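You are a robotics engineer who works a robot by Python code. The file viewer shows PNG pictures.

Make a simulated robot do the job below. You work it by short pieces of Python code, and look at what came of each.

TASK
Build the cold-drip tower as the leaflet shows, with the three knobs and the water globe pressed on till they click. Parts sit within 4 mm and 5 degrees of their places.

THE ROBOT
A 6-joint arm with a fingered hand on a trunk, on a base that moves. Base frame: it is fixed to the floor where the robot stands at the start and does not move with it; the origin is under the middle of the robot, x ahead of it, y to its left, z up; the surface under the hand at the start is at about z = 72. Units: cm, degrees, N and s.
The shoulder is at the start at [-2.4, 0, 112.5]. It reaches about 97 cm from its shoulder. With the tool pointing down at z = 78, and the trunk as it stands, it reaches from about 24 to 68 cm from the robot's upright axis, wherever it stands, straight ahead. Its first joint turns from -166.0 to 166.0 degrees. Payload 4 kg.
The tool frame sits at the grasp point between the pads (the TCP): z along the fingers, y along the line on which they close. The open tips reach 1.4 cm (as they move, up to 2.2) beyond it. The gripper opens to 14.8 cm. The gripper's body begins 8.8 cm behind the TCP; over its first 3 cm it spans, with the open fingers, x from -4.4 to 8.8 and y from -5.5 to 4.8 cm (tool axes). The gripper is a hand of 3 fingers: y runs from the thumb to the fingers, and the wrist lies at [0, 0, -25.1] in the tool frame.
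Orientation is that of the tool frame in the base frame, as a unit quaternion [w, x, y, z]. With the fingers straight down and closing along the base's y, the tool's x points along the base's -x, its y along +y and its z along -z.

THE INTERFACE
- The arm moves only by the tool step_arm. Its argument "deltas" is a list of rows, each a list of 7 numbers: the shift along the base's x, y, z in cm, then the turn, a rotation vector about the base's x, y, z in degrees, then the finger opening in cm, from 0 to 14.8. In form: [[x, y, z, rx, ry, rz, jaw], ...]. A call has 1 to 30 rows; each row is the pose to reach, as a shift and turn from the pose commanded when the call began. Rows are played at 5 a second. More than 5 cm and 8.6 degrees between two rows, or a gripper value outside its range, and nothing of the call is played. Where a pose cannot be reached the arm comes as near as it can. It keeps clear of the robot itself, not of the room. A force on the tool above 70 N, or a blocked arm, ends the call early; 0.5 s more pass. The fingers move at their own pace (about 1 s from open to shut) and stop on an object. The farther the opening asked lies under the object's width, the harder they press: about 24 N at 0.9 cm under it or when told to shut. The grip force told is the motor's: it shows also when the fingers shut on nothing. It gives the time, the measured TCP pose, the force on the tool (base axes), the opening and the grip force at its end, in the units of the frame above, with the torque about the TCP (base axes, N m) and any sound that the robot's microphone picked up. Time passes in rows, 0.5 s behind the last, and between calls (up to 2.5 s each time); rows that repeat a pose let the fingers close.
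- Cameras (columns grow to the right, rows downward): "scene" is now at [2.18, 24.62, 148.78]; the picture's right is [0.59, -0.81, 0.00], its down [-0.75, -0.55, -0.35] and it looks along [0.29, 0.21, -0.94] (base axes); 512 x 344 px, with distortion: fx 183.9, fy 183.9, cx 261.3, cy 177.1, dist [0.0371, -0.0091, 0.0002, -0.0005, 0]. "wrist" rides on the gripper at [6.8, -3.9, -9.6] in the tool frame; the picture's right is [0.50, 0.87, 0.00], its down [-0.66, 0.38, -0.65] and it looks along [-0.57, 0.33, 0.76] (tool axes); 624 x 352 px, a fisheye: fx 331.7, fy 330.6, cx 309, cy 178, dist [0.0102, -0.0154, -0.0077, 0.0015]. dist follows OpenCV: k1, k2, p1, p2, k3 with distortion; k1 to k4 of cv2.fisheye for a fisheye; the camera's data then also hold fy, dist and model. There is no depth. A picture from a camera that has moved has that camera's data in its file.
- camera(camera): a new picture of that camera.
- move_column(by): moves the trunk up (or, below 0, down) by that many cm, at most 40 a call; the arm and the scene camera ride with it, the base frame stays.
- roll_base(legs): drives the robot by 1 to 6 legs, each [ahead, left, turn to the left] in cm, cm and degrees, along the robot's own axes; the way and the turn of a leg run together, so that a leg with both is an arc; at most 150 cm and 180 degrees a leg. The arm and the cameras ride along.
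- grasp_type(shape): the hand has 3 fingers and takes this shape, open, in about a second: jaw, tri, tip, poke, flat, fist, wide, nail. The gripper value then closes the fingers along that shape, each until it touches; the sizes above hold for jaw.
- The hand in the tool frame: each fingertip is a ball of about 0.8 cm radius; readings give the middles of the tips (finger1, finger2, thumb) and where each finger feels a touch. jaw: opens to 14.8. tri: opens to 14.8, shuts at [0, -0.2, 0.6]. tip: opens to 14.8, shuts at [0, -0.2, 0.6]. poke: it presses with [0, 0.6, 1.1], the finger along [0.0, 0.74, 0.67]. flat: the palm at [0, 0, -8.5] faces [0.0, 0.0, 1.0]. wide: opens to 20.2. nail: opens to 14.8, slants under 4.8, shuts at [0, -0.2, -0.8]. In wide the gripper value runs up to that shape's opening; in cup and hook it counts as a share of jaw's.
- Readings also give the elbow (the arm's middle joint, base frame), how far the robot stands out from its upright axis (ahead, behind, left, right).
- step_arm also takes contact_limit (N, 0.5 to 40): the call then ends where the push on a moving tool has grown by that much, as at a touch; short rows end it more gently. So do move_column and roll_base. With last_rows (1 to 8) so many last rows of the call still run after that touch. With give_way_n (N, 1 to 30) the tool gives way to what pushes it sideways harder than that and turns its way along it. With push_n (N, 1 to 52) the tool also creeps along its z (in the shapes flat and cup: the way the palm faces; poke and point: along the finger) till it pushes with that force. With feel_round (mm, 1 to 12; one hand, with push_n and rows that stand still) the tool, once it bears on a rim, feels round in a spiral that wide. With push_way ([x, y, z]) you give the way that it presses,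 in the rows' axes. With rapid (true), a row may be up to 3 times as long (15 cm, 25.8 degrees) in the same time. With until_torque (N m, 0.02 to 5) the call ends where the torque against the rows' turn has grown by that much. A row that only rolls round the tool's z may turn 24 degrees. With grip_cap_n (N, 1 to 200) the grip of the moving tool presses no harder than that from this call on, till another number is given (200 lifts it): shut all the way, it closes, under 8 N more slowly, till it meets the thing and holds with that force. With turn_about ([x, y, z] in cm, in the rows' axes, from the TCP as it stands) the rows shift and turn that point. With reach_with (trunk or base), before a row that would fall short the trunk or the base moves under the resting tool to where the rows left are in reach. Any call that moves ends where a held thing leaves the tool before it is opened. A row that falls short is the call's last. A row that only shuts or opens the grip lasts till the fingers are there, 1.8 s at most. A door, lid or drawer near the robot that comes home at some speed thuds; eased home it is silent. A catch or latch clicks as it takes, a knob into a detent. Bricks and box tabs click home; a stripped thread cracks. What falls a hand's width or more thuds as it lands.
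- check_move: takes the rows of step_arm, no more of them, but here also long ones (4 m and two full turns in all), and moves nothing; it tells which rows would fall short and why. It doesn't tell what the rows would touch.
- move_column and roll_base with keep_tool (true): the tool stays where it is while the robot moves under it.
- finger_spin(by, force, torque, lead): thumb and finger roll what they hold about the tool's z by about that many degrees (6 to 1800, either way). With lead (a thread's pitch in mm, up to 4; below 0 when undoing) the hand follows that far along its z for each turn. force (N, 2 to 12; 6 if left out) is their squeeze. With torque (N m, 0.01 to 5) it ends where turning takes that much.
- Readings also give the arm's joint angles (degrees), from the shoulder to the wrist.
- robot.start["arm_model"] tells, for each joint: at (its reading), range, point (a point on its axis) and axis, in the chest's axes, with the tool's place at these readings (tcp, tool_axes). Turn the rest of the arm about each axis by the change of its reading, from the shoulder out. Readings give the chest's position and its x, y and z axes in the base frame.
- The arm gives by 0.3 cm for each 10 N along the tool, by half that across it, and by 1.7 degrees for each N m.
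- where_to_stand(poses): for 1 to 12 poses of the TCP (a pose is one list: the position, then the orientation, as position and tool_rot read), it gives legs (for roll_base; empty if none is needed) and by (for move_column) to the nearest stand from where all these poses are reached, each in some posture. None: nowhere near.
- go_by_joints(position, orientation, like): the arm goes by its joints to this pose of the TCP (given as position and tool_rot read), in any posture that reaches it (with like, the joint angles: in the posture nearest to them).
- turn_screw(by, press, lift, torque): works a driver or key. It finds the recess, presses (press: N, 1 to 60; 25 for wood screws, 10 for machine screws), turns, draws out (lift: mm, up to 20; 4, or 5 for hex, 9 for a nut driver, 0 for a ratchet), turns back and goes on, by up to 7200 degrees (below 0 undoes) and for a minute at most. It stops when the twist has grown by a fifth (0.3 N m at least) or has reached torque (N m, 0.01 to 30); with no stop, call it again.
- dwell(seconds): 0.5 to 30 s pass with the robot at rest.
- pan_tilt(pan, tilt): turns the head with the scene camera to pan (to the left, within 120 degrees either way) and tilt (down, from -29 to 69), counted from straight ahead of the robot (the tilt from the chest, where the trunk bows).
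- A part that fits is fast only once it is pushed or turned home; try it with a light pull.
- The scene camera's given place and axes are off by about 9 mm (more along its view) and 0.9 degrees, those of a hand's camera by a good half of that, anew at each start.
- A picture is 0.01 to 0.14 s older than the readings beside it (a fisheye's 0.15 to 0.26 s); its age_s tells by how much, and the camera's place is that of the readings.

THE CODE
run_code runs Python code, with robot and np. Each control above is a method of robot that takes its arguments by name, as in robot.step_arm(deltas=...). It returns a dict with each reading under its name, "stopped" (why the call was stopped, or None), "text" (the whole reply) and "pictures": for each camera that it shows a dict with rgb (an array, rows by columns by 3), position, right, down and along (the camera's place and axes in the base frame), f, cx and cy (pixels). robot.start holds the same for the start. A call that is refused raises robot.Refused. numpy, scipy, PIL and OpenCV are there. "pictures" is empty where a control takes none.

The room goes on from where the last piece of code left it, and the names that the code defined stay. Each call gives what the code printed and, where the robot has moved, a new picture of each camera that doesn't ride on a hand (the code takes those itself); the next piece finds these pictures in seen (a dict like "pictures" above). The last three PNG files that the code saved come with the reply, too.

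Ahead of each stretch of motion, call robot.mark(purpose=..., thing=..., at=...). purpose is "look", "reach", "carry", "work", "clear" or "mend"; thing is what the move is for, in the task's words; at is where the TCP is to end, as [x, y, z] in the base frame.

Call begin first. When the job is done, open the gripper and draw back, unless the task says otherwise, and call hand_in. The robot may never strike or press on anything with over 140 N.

Request:
begin()

```text
The code runs in /workdir/runs/start0.
t: 0.0
position: [29.83, 29.76, 108.75]
tool_rot: [0.0, -0.001, 1.0, 0.0]
contact_force: [0.3, 0.7, -0.2]
moment: [0.02, -0.02, -0.02]
grip_width: 14.77
grasp_force: 0.1
shape: jaw
fingertips: [[7.11, 4.11, 0.64], [-7.08, 4.08, 0.62], [-0.02, -8.18, 0.6]]
joint angles: [-45.6, 7.8, 0.0, 107.3, -6.3, 59.7, -41.4]
elbow: [8.52, 6.42, 148.19]
trunk travel left (down, up): [-27.5, 4.2]
robot x, y, heading: [0.19, 0.07, -0.1]
stands out: [38.1, 27.8, 39.2, 26.0]
chest position: [-5.47, -0.05, 112.98]
chest axes: [[0.9912, 0.0, -0.1322], [0.0, 1.0, 0.0], [0.1322, 0.0, 0.9912]]
head pan, tilt: [36.2, 69.2]
at 0 s; pictures: scene
```

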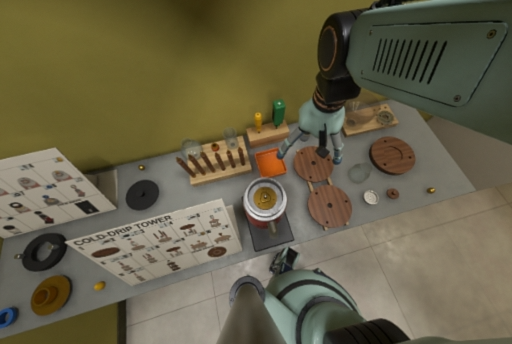

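```python
import numpy as np, cv2, json
from PIL import Image
print(robot.start.keys())
print({k:v for k,v in robot.start.items() if k not in ('pictures','text')})
r=robot.camera(camera='scene'); p=r['pictures']['scene']
print({k:v for k,v in p.items() if k!='rgb'})
def save(p,name,s=3,box=None):
    im=p['rgb'] if isinstance(p,dict) else p
    if box: im=im[box[1]:box[3],box[0]:box[2]]
    Image.fromarray(im).resize((int(im.shape[1]*s),int(im.shape[0]*s)),Image.LANCZOS).save(name)
save(p,'scene.png',3)
S0=p
r=robot.camera(camera='wrist'); w=r['pictures']['wrist']
print({k:v for k,v in w.items() if k!='rgb'})
W0=w
save(w,'wrist.png',2.5)
```

```text
dict_keys(['stopped', 'text', 't', 'position', 'tool_rot', 'contact_force', 'moment', 'grip_width', 'grasp_force', 'shape', 'fingertips', 'joint angles', 'elbow', 'trunk travel left (down, up)', 'robot x, y, heading', 'stands out', 'chest position', 'chest axes', 'head pan, tilt', 'pictures', 'arm_model'])
{'stopped': None, 't': 0.0, 'position': [29.83, 29.76, 108.75], 'tool_rot': [0.0, -0.001, 1.0, 0.0], 'contact_force': [0.3, 0.7, -0.2], 'moment': [0.02, -0.02, -0.02], 'grip_width': 14.77, 'grasp_force': 0.1, 'shape': 'jaw', 'fingertips': [[7.11, 4.11, 0.64], [-7.08, 4.08, 0.62], [-0.02, -8.18, 0.6]], 'joint angles': [-45.6, 7.8, 0.0, 107.3, -6.3, 59.7, -41.4], 'elbow': [8.52, 6.42, 148.19], 'trunk travel left (down, up)': [-27.5, 4.2], 'robot x, y, heading': [0.19, 0.07, -0.1], 'stands out': [38.1, 27.8, 39.2, 26.0], 'chest position': [-5.47, -0.05, 112.98], 'chest axes': [[0.9912, 0.0, -0.1322], [0.0, 1.0, 0.0], [0.1322, 0.0, 0.9912]], 'head pan, tilt': [36.2, 69.2], 'arm_model': {'at': [-45.63, 7.82, 0.0, 107.28, -6.3, 59.71, -41.43], 'range': [[-164.0, 164.0], [-84.0, 118.0], [0.0, 0.0], [2.0, 147.0], [-164.0, 164.0],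 [-115.0, 115.0], [-172.0, 172.0]], 'point': [[3.0, 0.0, -16.75], [3.0, 0.0, 0.0], [4.07, 1.09, 11.13], [9.2, 6.34, 36.57], [17.33, 14.65, 35.33], [32.21, 29.86, 25.36], [33.14, 29.86, 18.42]], 'axis': [[0.0, 0.0, -1.0], [-0.7149, 0.6993, 0.0], [0.0, 0.0, 0.0], [-0.7149, 0.6993, 0.0], [0.6332, 0.6473, -0.4242], [-0.7431, 0.6618, -0.0993], [0.1325, 0.0, -0.9912]], 'slides': [False, False, False, False, False, False, False], 'tcp': [35.53, 29.86, 0.51], 'tool_axes': [[-0.9912, 0.0001, -0.1325], [0.0001, 1.0, 0.0], [0.1325, 0.0, -0.9912]]}}
{'position': array([  2.18,  24.62, 148.78]), 'right': array([ 0.5902, -0.8072,  0.    ]), 'down': array([-0.7547, -0.5518, -0.3548]), 'along': array([ 0.2864,  0.2094, -0.935 ]), 'f': 183.9, 'cx': 261.3, 'cy': 177.1, 'fy': 183.9, 'dist': array([ 0.0371, -0.0091,  0.0002, -0.0005,  0.    ]), 'model': 'radial', 'age_s': 0.024}
{'position': array([ 23.12,  25.98, 118.4 ]), 'right': array([-4.999e-01,  8.661e-01, -7.000e-04]), 'down': array([0.6543, 0.3783, 0.6549]), 'along': array([ 0.5674,  0.327 , -0.7557]), 'f': 331.7, 'cx': 309.0, 'cy': 178.0, 'fy': 330.6, 'dist': array([ 0.0102, -0.0154, -0.0077,  0.0015]), 'model': 'fisheye', 'age_s': 0.204}
at 0 s; pictures: scene.png, wrist.png
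```

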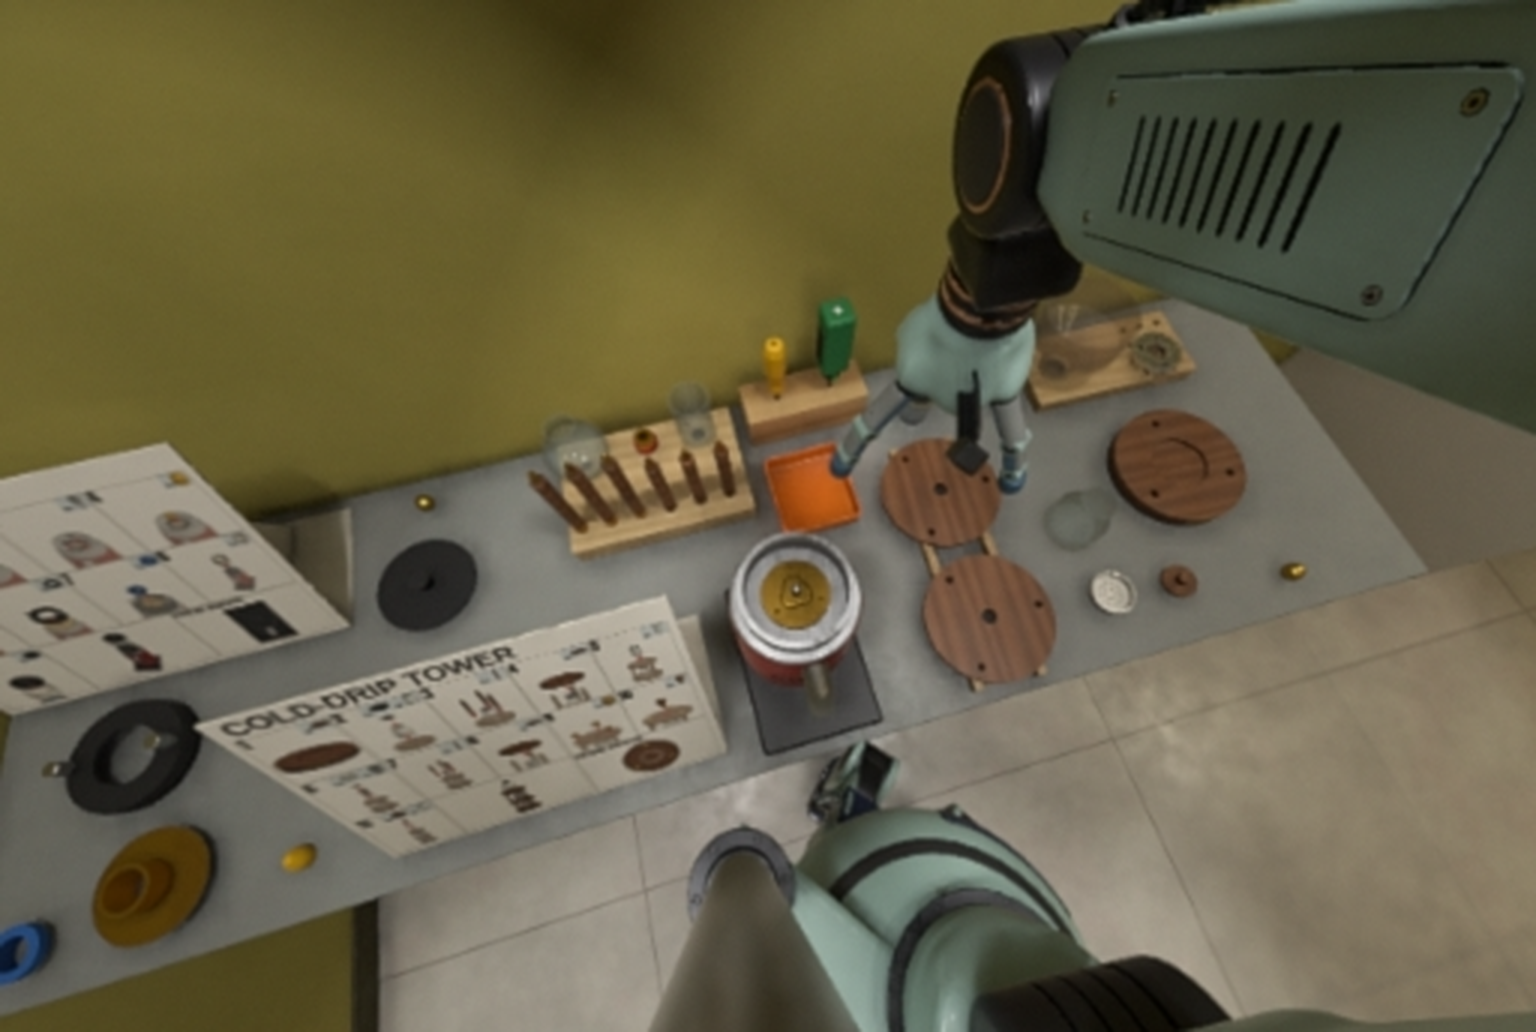

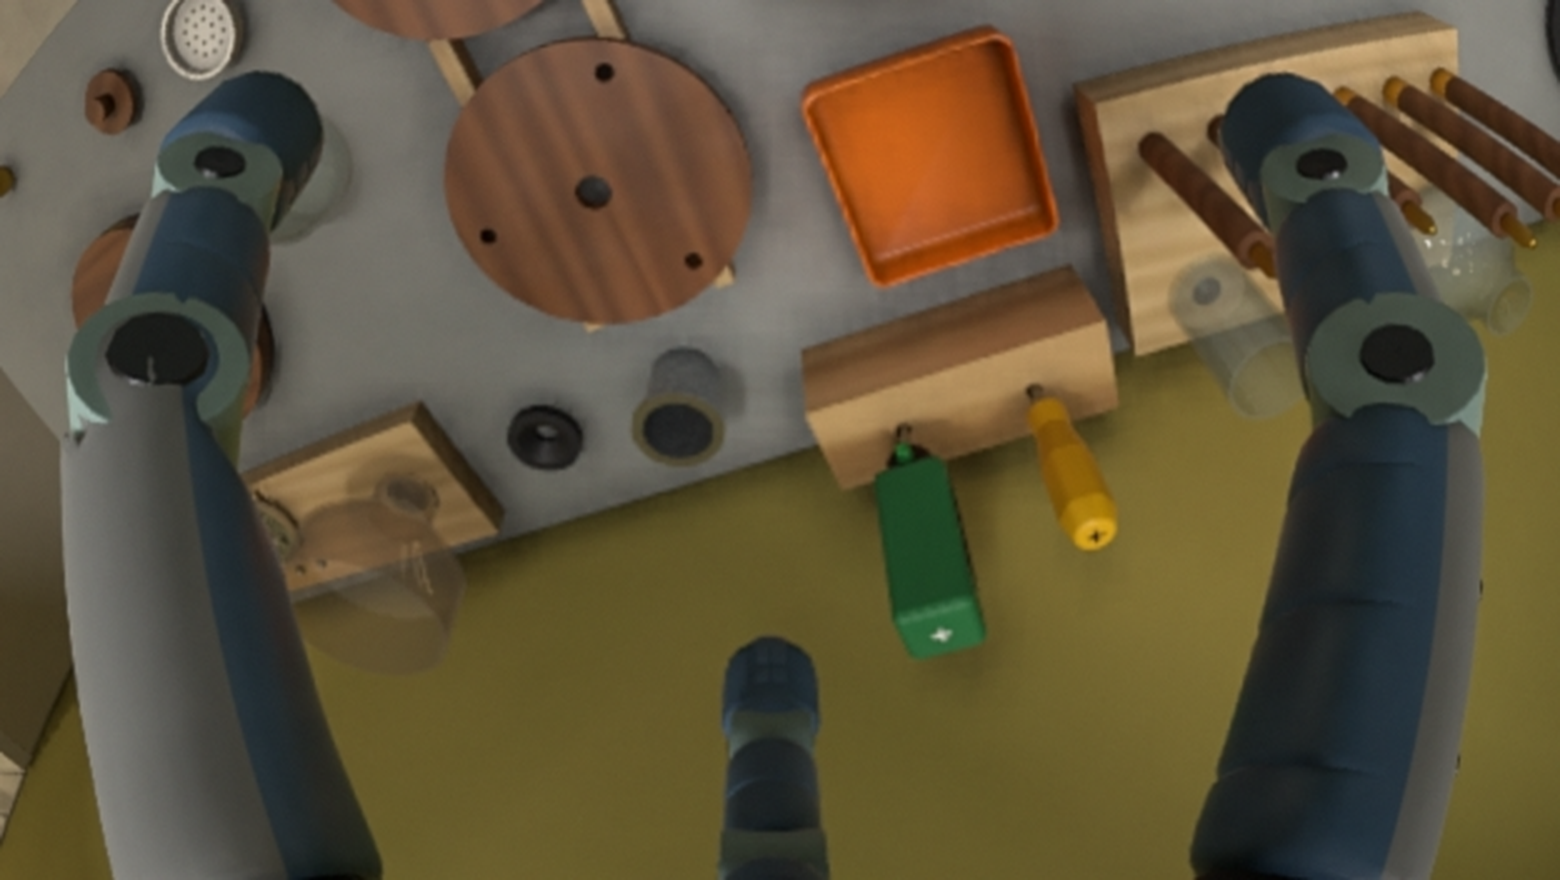

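```python
from scipy.spatial.transform import Rotation as Rot
def cam_R(p): 
    R=np.array([p['right'],p['down'],p['along']],float)
    U,_,Vt=np.linalg.svd(R); return U@Vt
def proj(p,X):
    X=np.atleast_2d(np.array(X,float)); c=(X-np.array(p['position']))@cam_R(p).T
    d=p['dist']
    if p['model']=='fisheye':
        r=np.hypot(c[:,0],c[:,1]); th=np.arctan2(r,c[:,2])
        td=th*(1+d[0]*th**2+d[1]*th**4+d[2]*th**6+d[3]*th**8)
        s=td/np.maximum(r,1e-9); x=c[:,0]*s;y=c[:,1]*s
    else:
        z=np.maximum(c[:,2],1e-3);a=c[:,0]/z;b=c[:,1]/z;r2=a*a+b*b
        r2c=np.minimum(r2,4.0)
        k=1+d[0]*r2c+d[1]*r2c**2+d[4]*r2c**3
        x=a*k+2*d[2]*a*b+d[3]*(r2+2*a*a); y=b*k+d[2]*(r2+2*b*b)+2*d[3]*a*b
    return np.stack([p['f']*x+p['cx'],p['fy']*y+p['cy']],1)
def ray(p,uv):
    uv=np.atleast_2d(np.array(uv,float)); d=p['dist']
    x=(uv[:,0]-p['cx'])/p['f']; y=(uv[:,1]-p['cy'])/p['fy']
    if p['model']=='fisheye':
        td=np.hypot(x,y); th=td.copy()
        for i in range(30): th=td/(1+d[0]*th**2+d[1]*th**4+d[2]*th**6+d[3]*th**8)
        s=np.sin(th)/np.maximum(td,1e-9); c=np.stack([x*s,y*s,np.cos(th)],1)
    else:
        a=x.copy();b=y.copy()
        for i in range(30):
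            r2=a*a+b*b;k=1+d[0]*r2+d[1]*r2**2
            a=(x-2*d[2]*a*b-d[3]*(r2+2*a*a))/k; b=(y-d[2]*(r2+2*b*b)-2*d[3]*a*b)/k
        c=np.stack([a,b,np.ones_like(a)],1); c/=np.linalg.norm(c,axis=1)[:,None]
    return c@cam_R(p)
def hit(p,uv,z):
    d=ray(p,uv); o=np.array(p['position']); t=(z-o[2])/d[:,2]
    return (o+d*t[:,None]).squeeze()
def tri(obs):
    A=np.zeros((3,3));b=np.zeros(3)
    for p,uv in obs:
        d=ray(p,uv)[0];M=np.eye(3)-np.outer(d,d);A+=M;b+=M@np.array(p['position'])
    X=np.linalg.solve(A,b)
    return X,[np.round(proj(p,X)[0]-uv,1) for p,uv in obs]
def topview(p,z,x0,x1,y0,y1,s=10,grid=5,name=None):
    # image up=+x, left=+y
    H=int((x1-x0)*s);W=int((y1-y0)*s)
    jj,ii=np.meshgrid(np.arange(W),np.arange(H))
    X=np.stack([x1-ii/s,y1-jj/s,np.full(ii.shape,float(z))],-1).reshape(-1,3)
    uv=proj(p,X).reshape(H,W,2).astype(np.float32)
    im=cv2.remap(p['rgb'],uv[...,0],uv[...,1],cv2.INTER_CUBIC)
    if grid:
        ov=im.copy()
        for x in np.arange(np.ceil(x0/grid)*grid,x1,grid):
            i=int(round((x1-x)*s));cv2.line(ov,(0,i),(W,i),(0,255,255),1)
        for y in np.arange(np.ceil(y0/grid)*grid,y1,grid):
            j=int(round((y1-y)*s));cv2.line(ov,(j,0),(j,H),(0,255,255),1)
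        im=cv2.addWeighted(im,0.75,ov,0.25,0)
        for x in np.arange(np.ceil(x0/grid)*grid,x1,grid):
            cv2.putText(im,f'{x:g}',(2,int((x1-x)*s)-2),0,0.45,(0,255,255),1)
        for y in np.arange(np.ceil(y0/grid)*grid,y1,grid):
            cv2.putText(im,f'{y:g}',(int((y1-y)*s)+2,12),0,0.45,(0,255,255),1)
    if name: Image.fromarray(im).save(name)
    return im
topview(S0,72,-60,100,-40,140,s=8,grid=10,name='top.png')
save(S0,'leaf.png',8,(55,190,250,292))
save(S0,'parts.png',7,(280,85,490,240))
```

```text
at 0 s; pictures: top.png, leaf.png, parts.png
```

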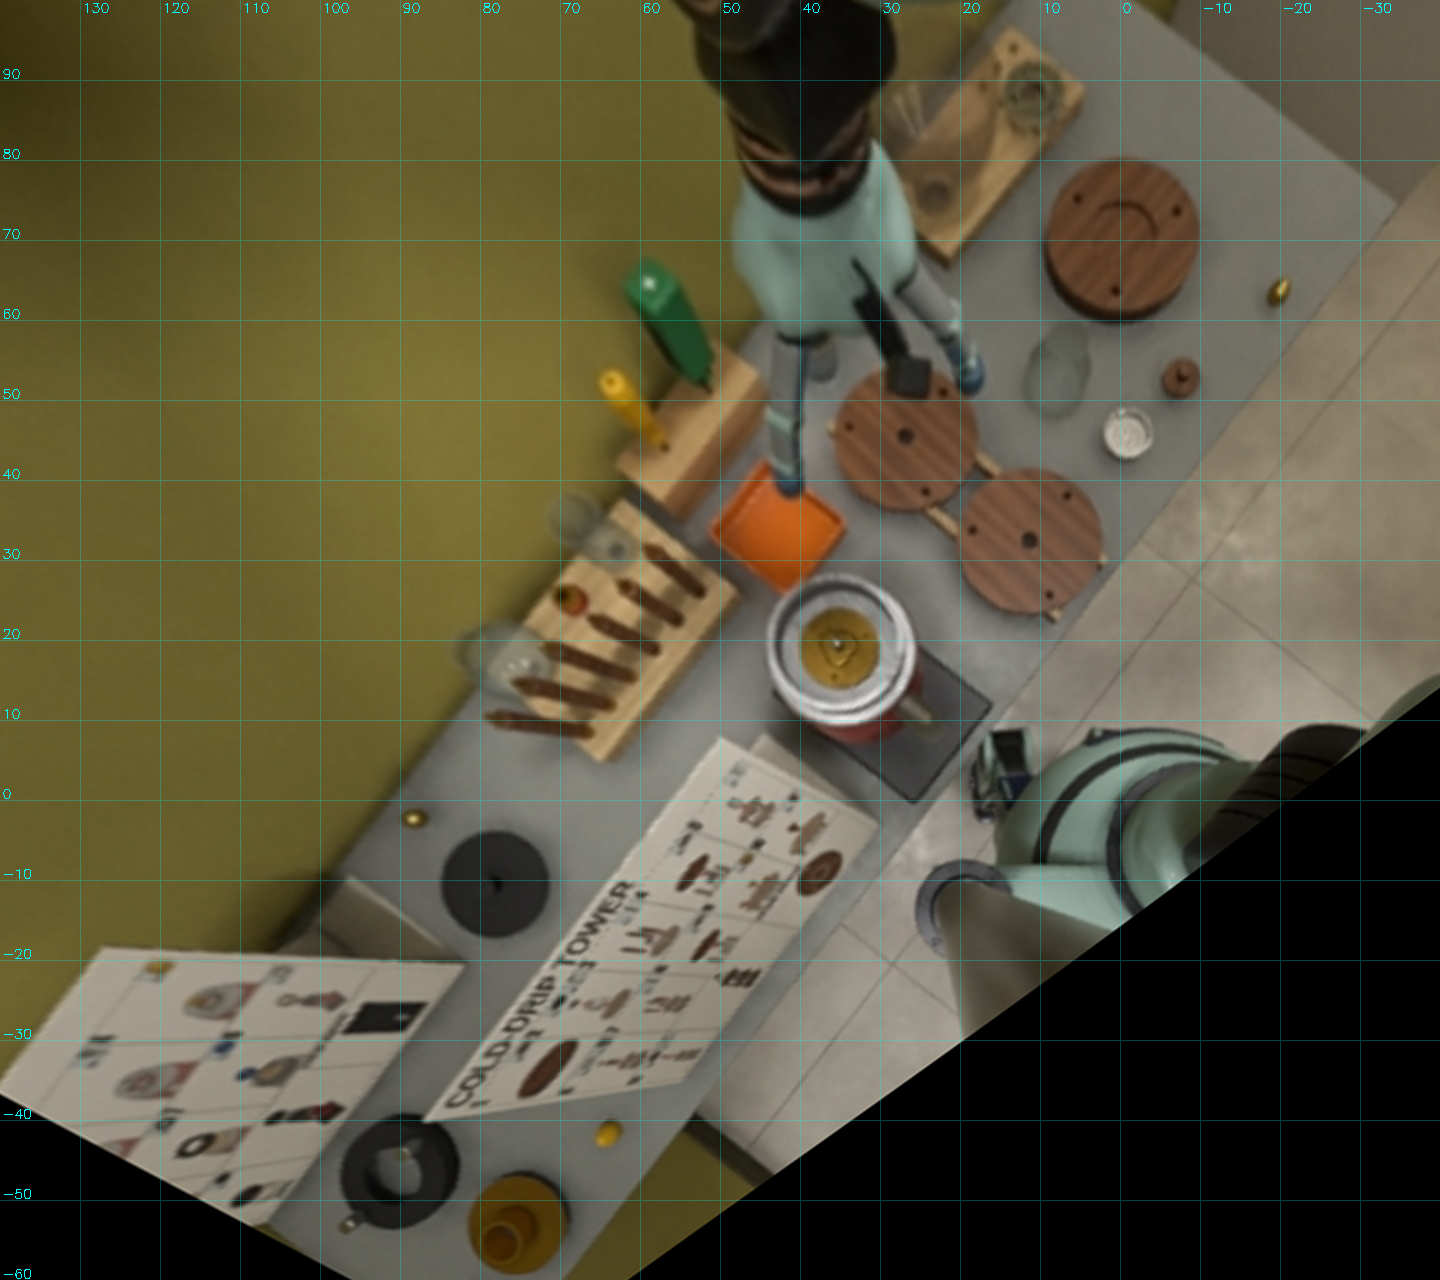

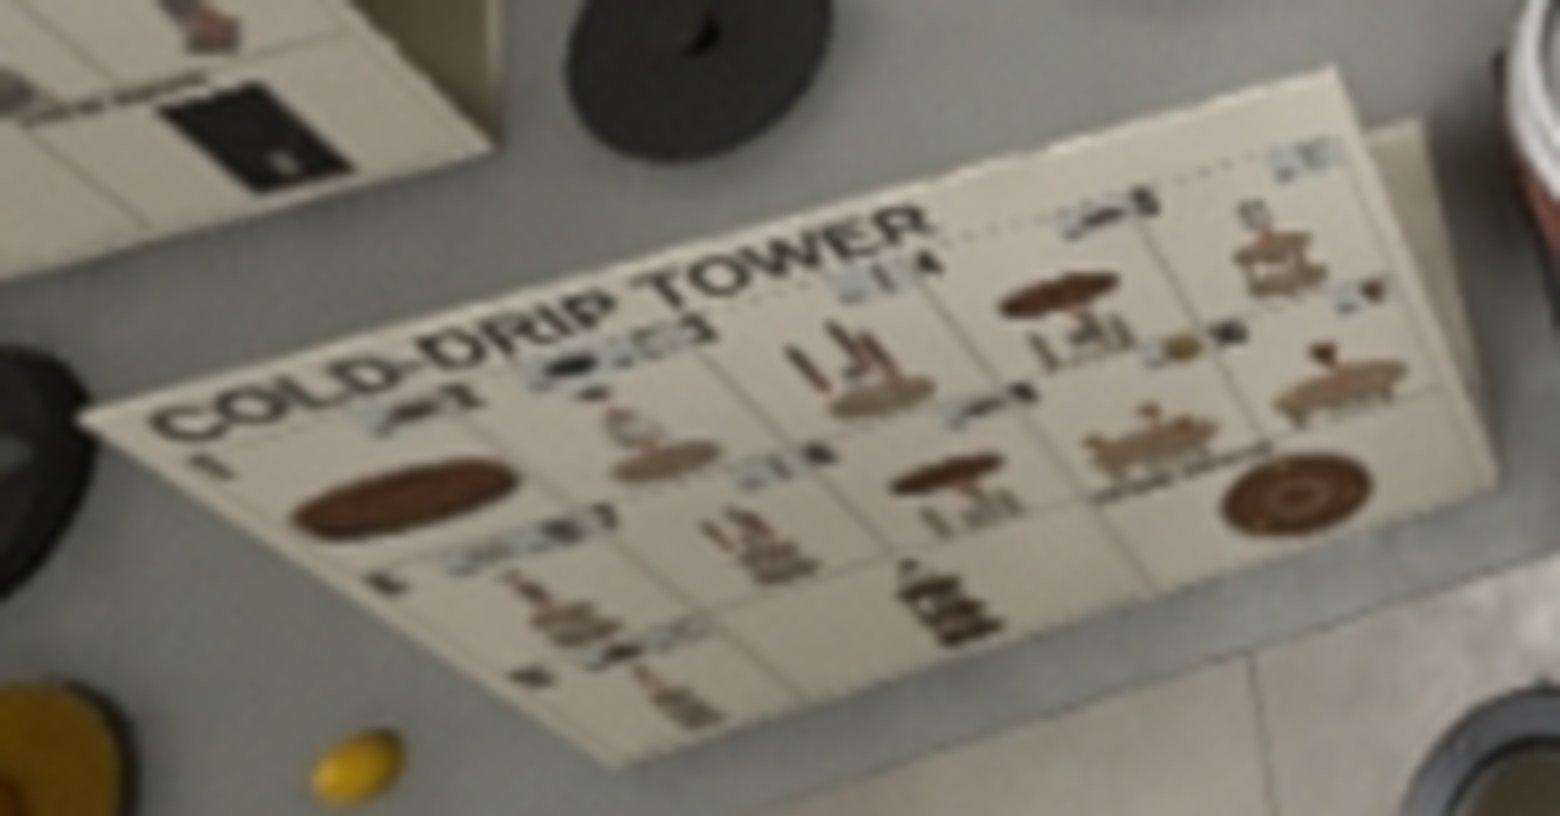

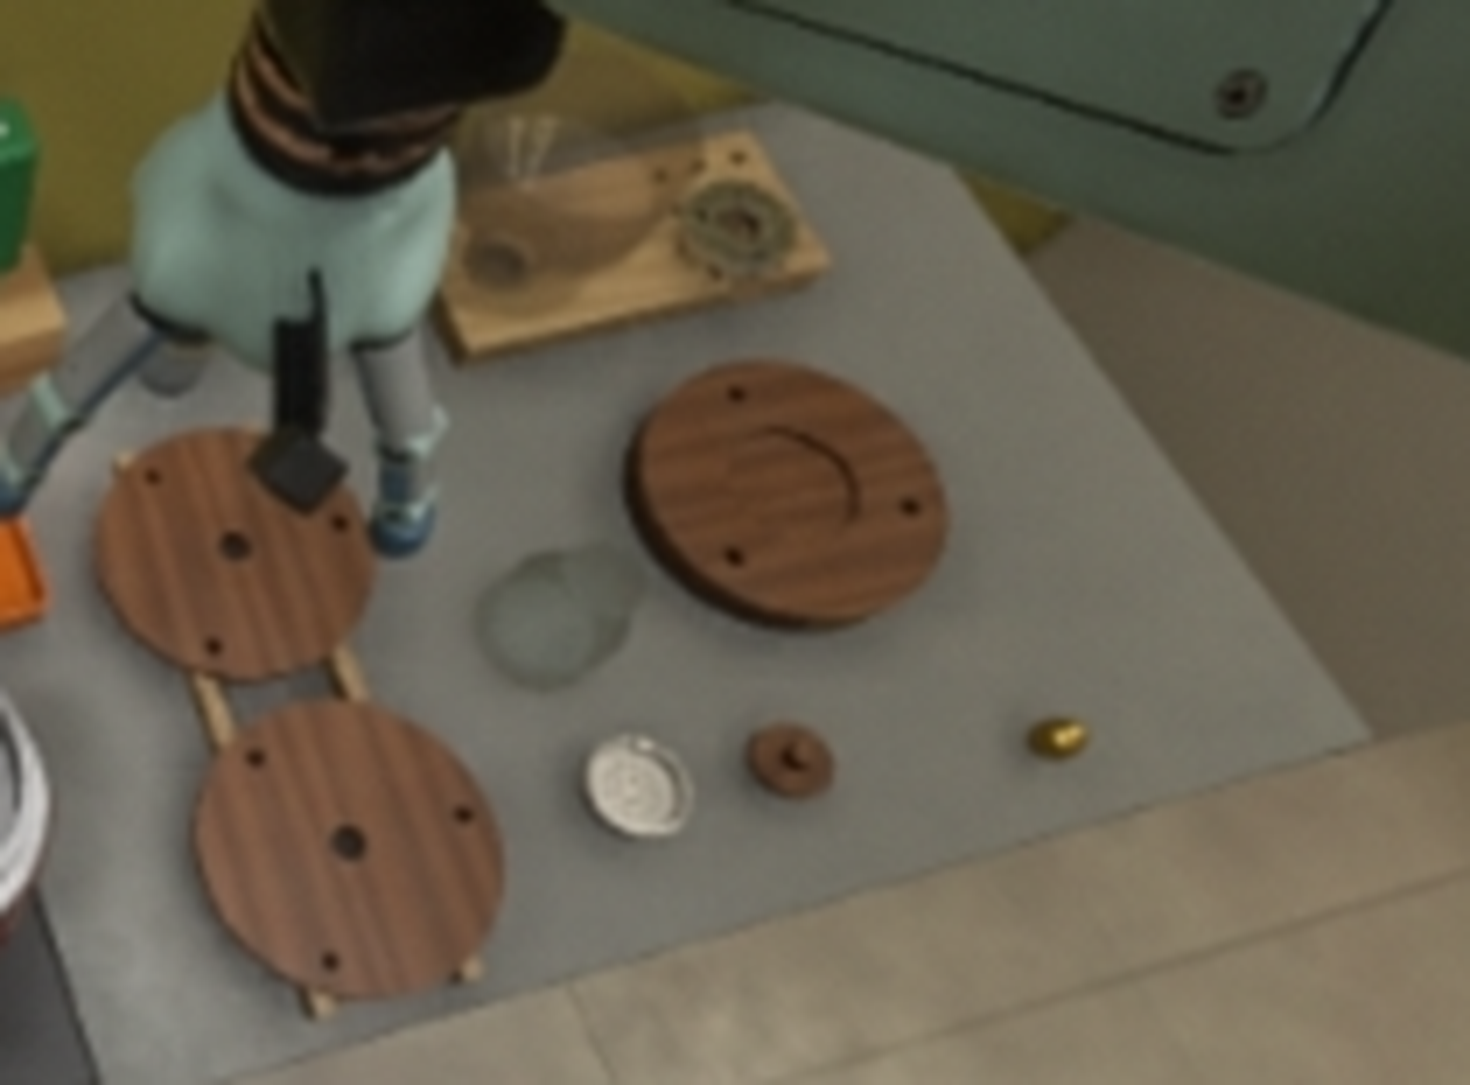

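```python
robot.mark(purpose='look',thing='leaflet and parts of the cold-drip tower',at=[29.83,29.76,108.75])
r=robot.pan_tilt(pan=100,tilt=62); print(r['text'])
S1=robot.camera(camera='scene')['pictures']['scene']; save(S1,'s1.png',3)
r=robot.pan_tilt(pan=-10,tilt=62)
S2=robot.camera(camera='scene')['pictures']['scene']; save(S2,'s2.png',3)
print(S1['position'],S2['position'])
```

```text
t: 1.7
position: [29.83, 29.76, 108.75]
tool_rot: [0.0, -0.001, 1.0, 0.0]
contact_force: [0.5, -0.3, -0.6]
moment: [0.0, 0.01, 0.03]
grip_width: 14.77
grasp_force: 0.1
shape: jaw
fingertips: [[7.11, 4.11, 0.64], [-7.08, 4.08, 0.62], [-0.02, -8.18, 0.6]]
joint angles: [-45.6, 7.8, 0.0, 107.3, -6.3, 59.7, -41.4]
elbow: [8.52, 6.42, 148.19]
trunk travel left (down, up): [-27.5, 4.2]
robot x, y, heading: [0.19, 0.07, -0.1]
stands out: [38.1, 27.8, 39.2, 26.0]
chest position: [-5.47, -0.05, 112.98]
chest axes: [[0.9912, 0.0, -0.1322], [0.0, 1.0, 0.0], [0.1322, 0.0, 0.9912]]
head pan, tilt: [100.0, 62.1]
[ -4.02  28.1  149.63] [  4.34  19.74 149.63]
at 4 s; pictures: scene, s1.png, s2.png
```

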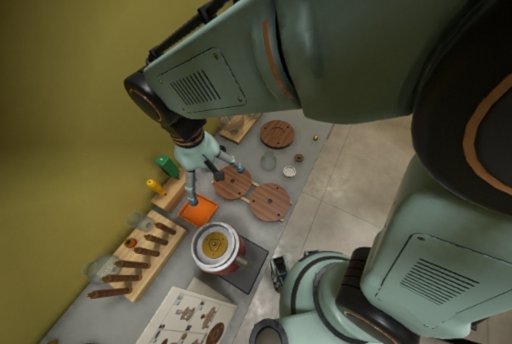

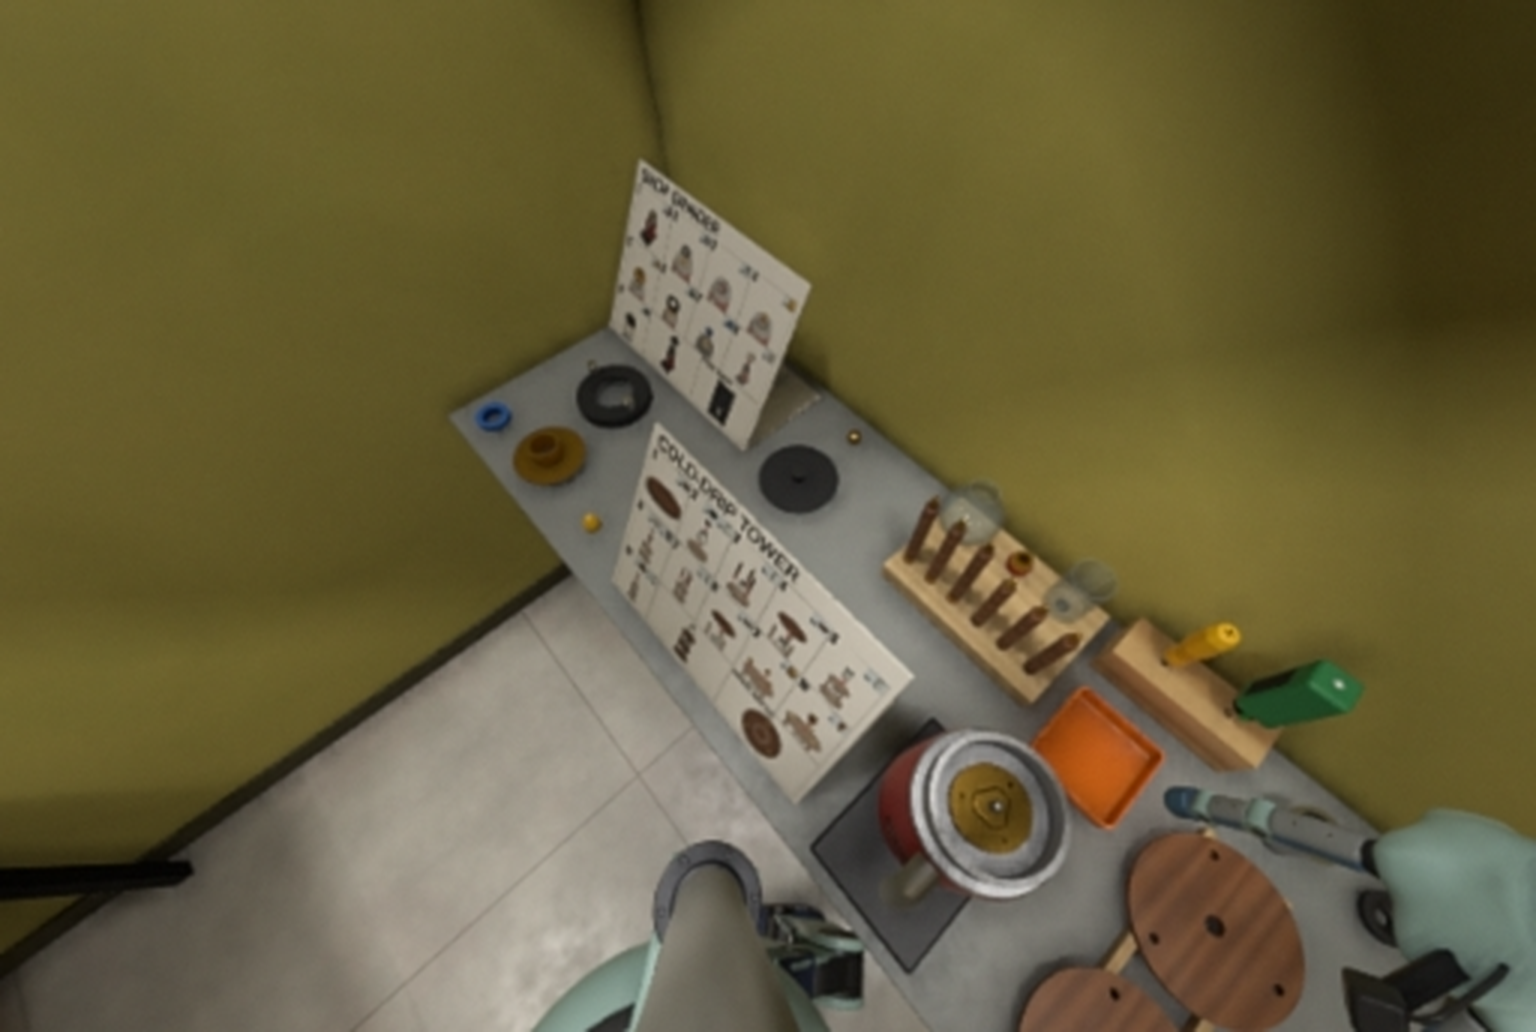

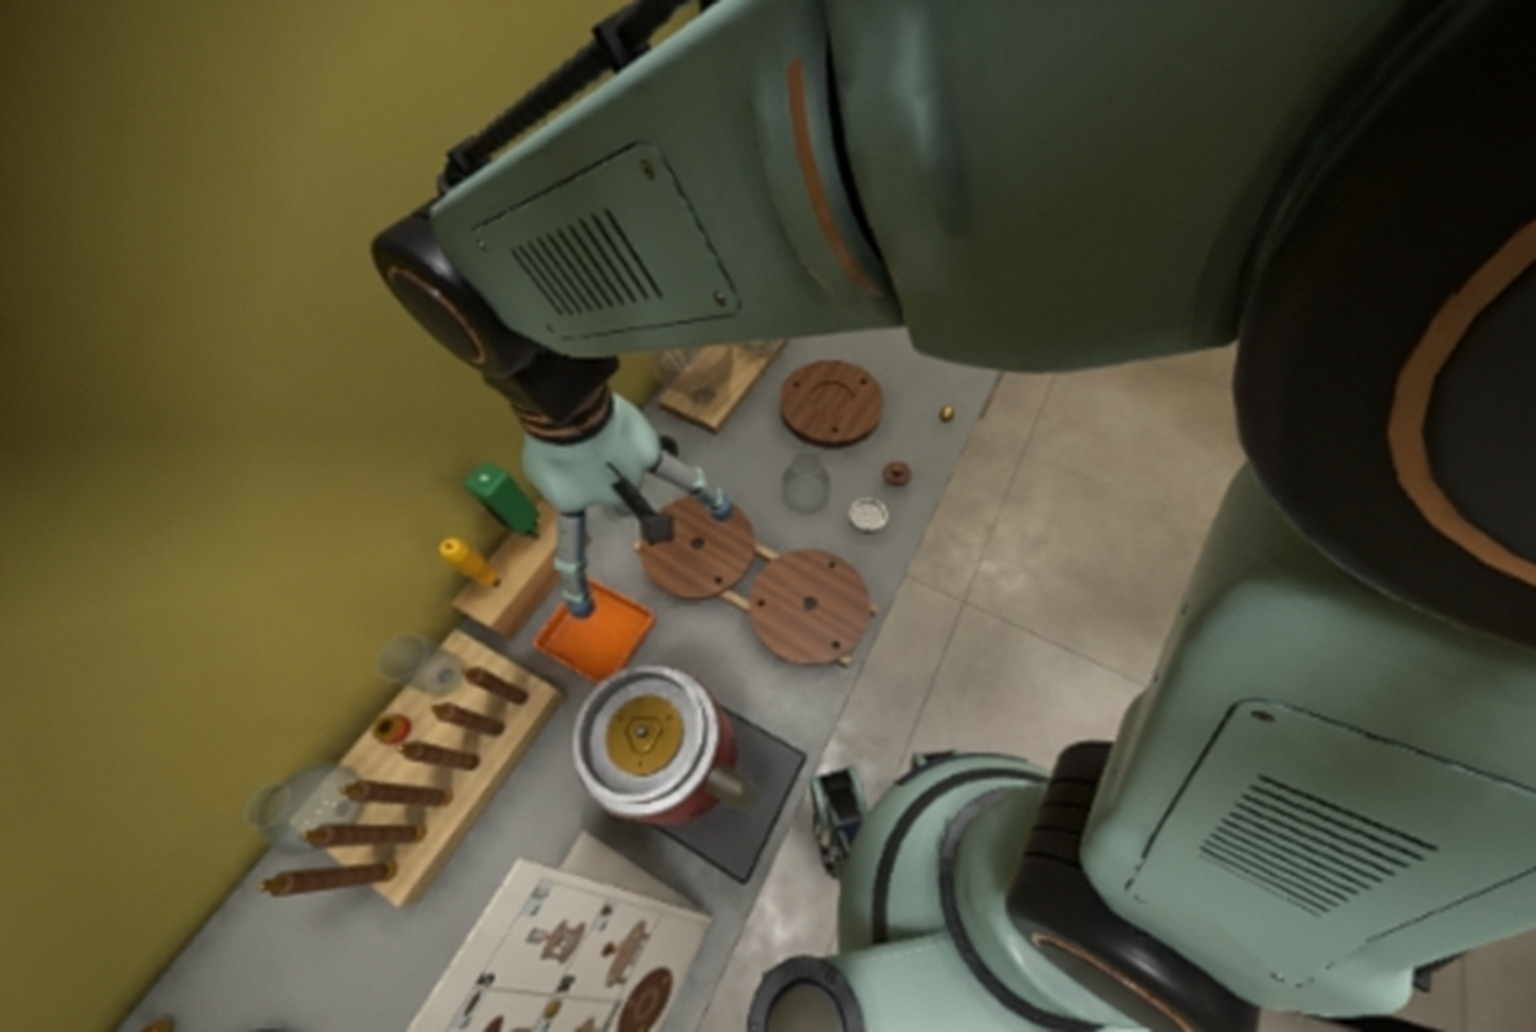

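```python
def px(u,v,s=3,o=(0,0)): return np.array([(u+0.5)/s-0.5+o[0],(v+0.5)/s-0.5+o[1]])
print('leaf TR',tri([(S0,px(666,596)),(S1,px(914,677)),(S2,px(520,859))]))
print('leaf BR',tri([(S0,px(726,751)),(S1,px(797,802)),(S2,px(710,915))]), hit(S0,px(726,751),72))
print('leaf TL',tri([(S0,px(196,725)),(S1,px(657,423))]))
print('leaf BL',tri([(S0,px(394,857)),(S1,px(612,578))]), hit(S0,px(394,857),72))
print('grinder',tri([(S0,px(796,589)),(S1,px(996,806)),(S2,px(643,732))]))
print('green',tri([(S0,px(838,310)),(S1,px(1339,684)),(S2,px(485,478))]))
print('yellow',tri([(S0,px(774,345)),(S1,px(1229,635)),(S2,px(449,546))]))
print('rod1',tri([(S0,px(531,474)),(S1,px(936,497)),(S2,px(261,887))]))
print('plate near',tri([(S0,px(990,616)),(S2,px(810,603))]))
print('plate far',tri([(S0,px(941,489)),(S1,px(1215,925)),(S2,px(698,543)),(W0,px(593,192,2.5))]))
print('green w',tri([(S0,px(838,310)),(S1,px(1339,684)),(S2,px(485,478)),(W0,px(941,634,2.5))]))
for p,pts in [(S0,[(1424,571),(1250,328),(1175,298),(380,899),(20,1003),(352,497)]),(S1,[(447,413),(608,328),(930,1028)])]:
    for q in pts: print(q,np.round(hit(p,px(*q),72),1))
```

```text
leaf TR (array([ 6.413739  , 43.29368423, 92.43561021]), [array([-0.5, -0.5]), array([-1. ,  1.2]), array([-0.8, -0.7])])
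leaf BR (array([-3.27432948, 30.90839322, 64.94514645]), [array([-0. , -0.9]), array([-1.1,  1.2]), array([-0.7, -0.1])]) [-3.070499   30.16411933 72.        ]
leaf TL (array([-28.40150259,  70.2897065 ,  92.94468748]), [array([-0.5, -0.8]), array([-0.4,  0.6])])
leaf BL (array([-39.76678624,  59.31284074,  62.36913299]), [array([-0.6, -1.2]), array([-0.6,  0.9])]) [-35.22169787  54.98797135  72.        ]
grinder (array([16.04166666, 33.31135492, 87.66838023]), [array([-0.3, -0.1]), array([-1.1,  1.3]), array([-1.1, -0.9])])
green (array([52.03482644, 52.05478798, 87.69518661]), [array([-0.3, -0.5]), array([-1.5,  1.3]), array([-0.9, -0.7])])
yellow (array([43.84763614, 57.03702941, 85.0284391 ]), [array([-0.1, -0.5]), array([-1. ,  0.9]), array([-0.6, -0.3])])
rod1 (array([ 8.84707924, 69.11049619, 86.66593933]), [array([-1. , -0.7]), array([-0.7,  1.2]), array([-0.3, -0.7])])
plate near (array([33.7096576 , 10.62770154, 68.79621433]), [array([-0. ,  0.2]), array([-0.1, -0.2])])
plate far (array([47.31341998, 26.83580582, 68.81313789]), [array([-0.1, -0. ]), array([-0.6,  2.2]), array([-0.5, -0.4]), array([2.4, 1.4])])
green w (array([46.61165859, 49.03821432, 94.56567145]), [array([-0.1, -0.9]), array([1.9, 3.1]), array([-2.6, -0.2]), array([ 1.2, -5.2])])
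(1424, 571) [ 74.1 -34.2  72. ]
(1250, 328) [101.8   0.2  72. ]
(1175, 298) [100.7  12.8  72. ]
(380, 899) [-38.9  52.9  72. ]
(20, 1003) [-68.   76.8  72. ]
(352, 497) [-7.9 97.4 72. ]
(447, 413) [-74.2  81.8  72. ]
(608, 328) [-53.2 107.3  72. ]
(930, 1028) [14.4 12.7 72. ]
at 4 s; pictures: none, as the robot has not moved
```

```python
PICS={'S0':S0,'S1':S1,'S2':S2,'W0':W0}
STATE={}
def shot(name,cam=None,s=2.5,save_=True):
    cam=cam or ('wrist' if name[0]=='W' else 'scene')
    r=robot.camera(camera=cam); p=r['pictures'][cam]
    p['tcp']=np.array(r['position']) if 'position' in r else None
    p['q']=r.get('tool_rot')
    p['r']={k:v for k,v in r.items() if k not in('pictures','text')}
    PICS[name]=p
    if save_: save(p,name+'.png',s if cam=='wrist' else 3)
    return p
def brief(r):
    ks=['t','stopped','position','tool_rot','contact_force','moment','grip_width','grasp_force']
    print({k:r.get(k) for k in ks})
    for l in r['text'].split('\n'):
        if not any(l.startswith(k+':') for k in ks+['shape','elbow','stands out','chest position','chest axes','head pan, tilt','trunk travel left (down, up)','fingertips']): print('  |',l)
robot.mark(purpose='look',thing='leaflet',at=[-28.6,30.8,108.75])
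r=robot.roll_base(legs=[[0,0,30]]); brief(r)
w=shot('W1'); print(w['r'])
r=robot.roll_base(legs=[[0,0,58]]); brief(r)
shot('W2'); 
```

```text
{'t': 5.9, 'stopped': None, 'position': [11.18, 40.79, 108.74], 'tool_rot': [0.001, -0.255, 0.967, 0.0], 'contact_force': [-0.6, -0.3, -0.2], 'moment': [-0.02, 0.01, -0.02], 'grip_width': 14.77, 'grasp_force': 0.1}
  | joint angles: [-45.7, 7.8, 0.0, 107.3, -6.3, 59.7, -41.4]
  | robot x, y, heading: [0.14, 0.05, 29.5]
{'stopped': None, 'taken': ''}
{'t': 8.8, 'stopped': None, 'position': [-28.91, 30.69, 108.63], 'tool_rot': [0.001, -0.698, 0.716, 0.001], 'contact_force': [-0.6, 0.7, -0.2], 'moment': [0.01, 0.01, 0.0], 'grip_width': 14.77, 'grasp_force': 0.1}
  | joint angles: [-45.7, 7.8, 0.0, 107.3, -6.4, 59.7, -41.4]
  | robot x, y, heading: [0.04, -0.29, 88.3]
at 9 s; pictures: scene, W1.png, W2.png
```

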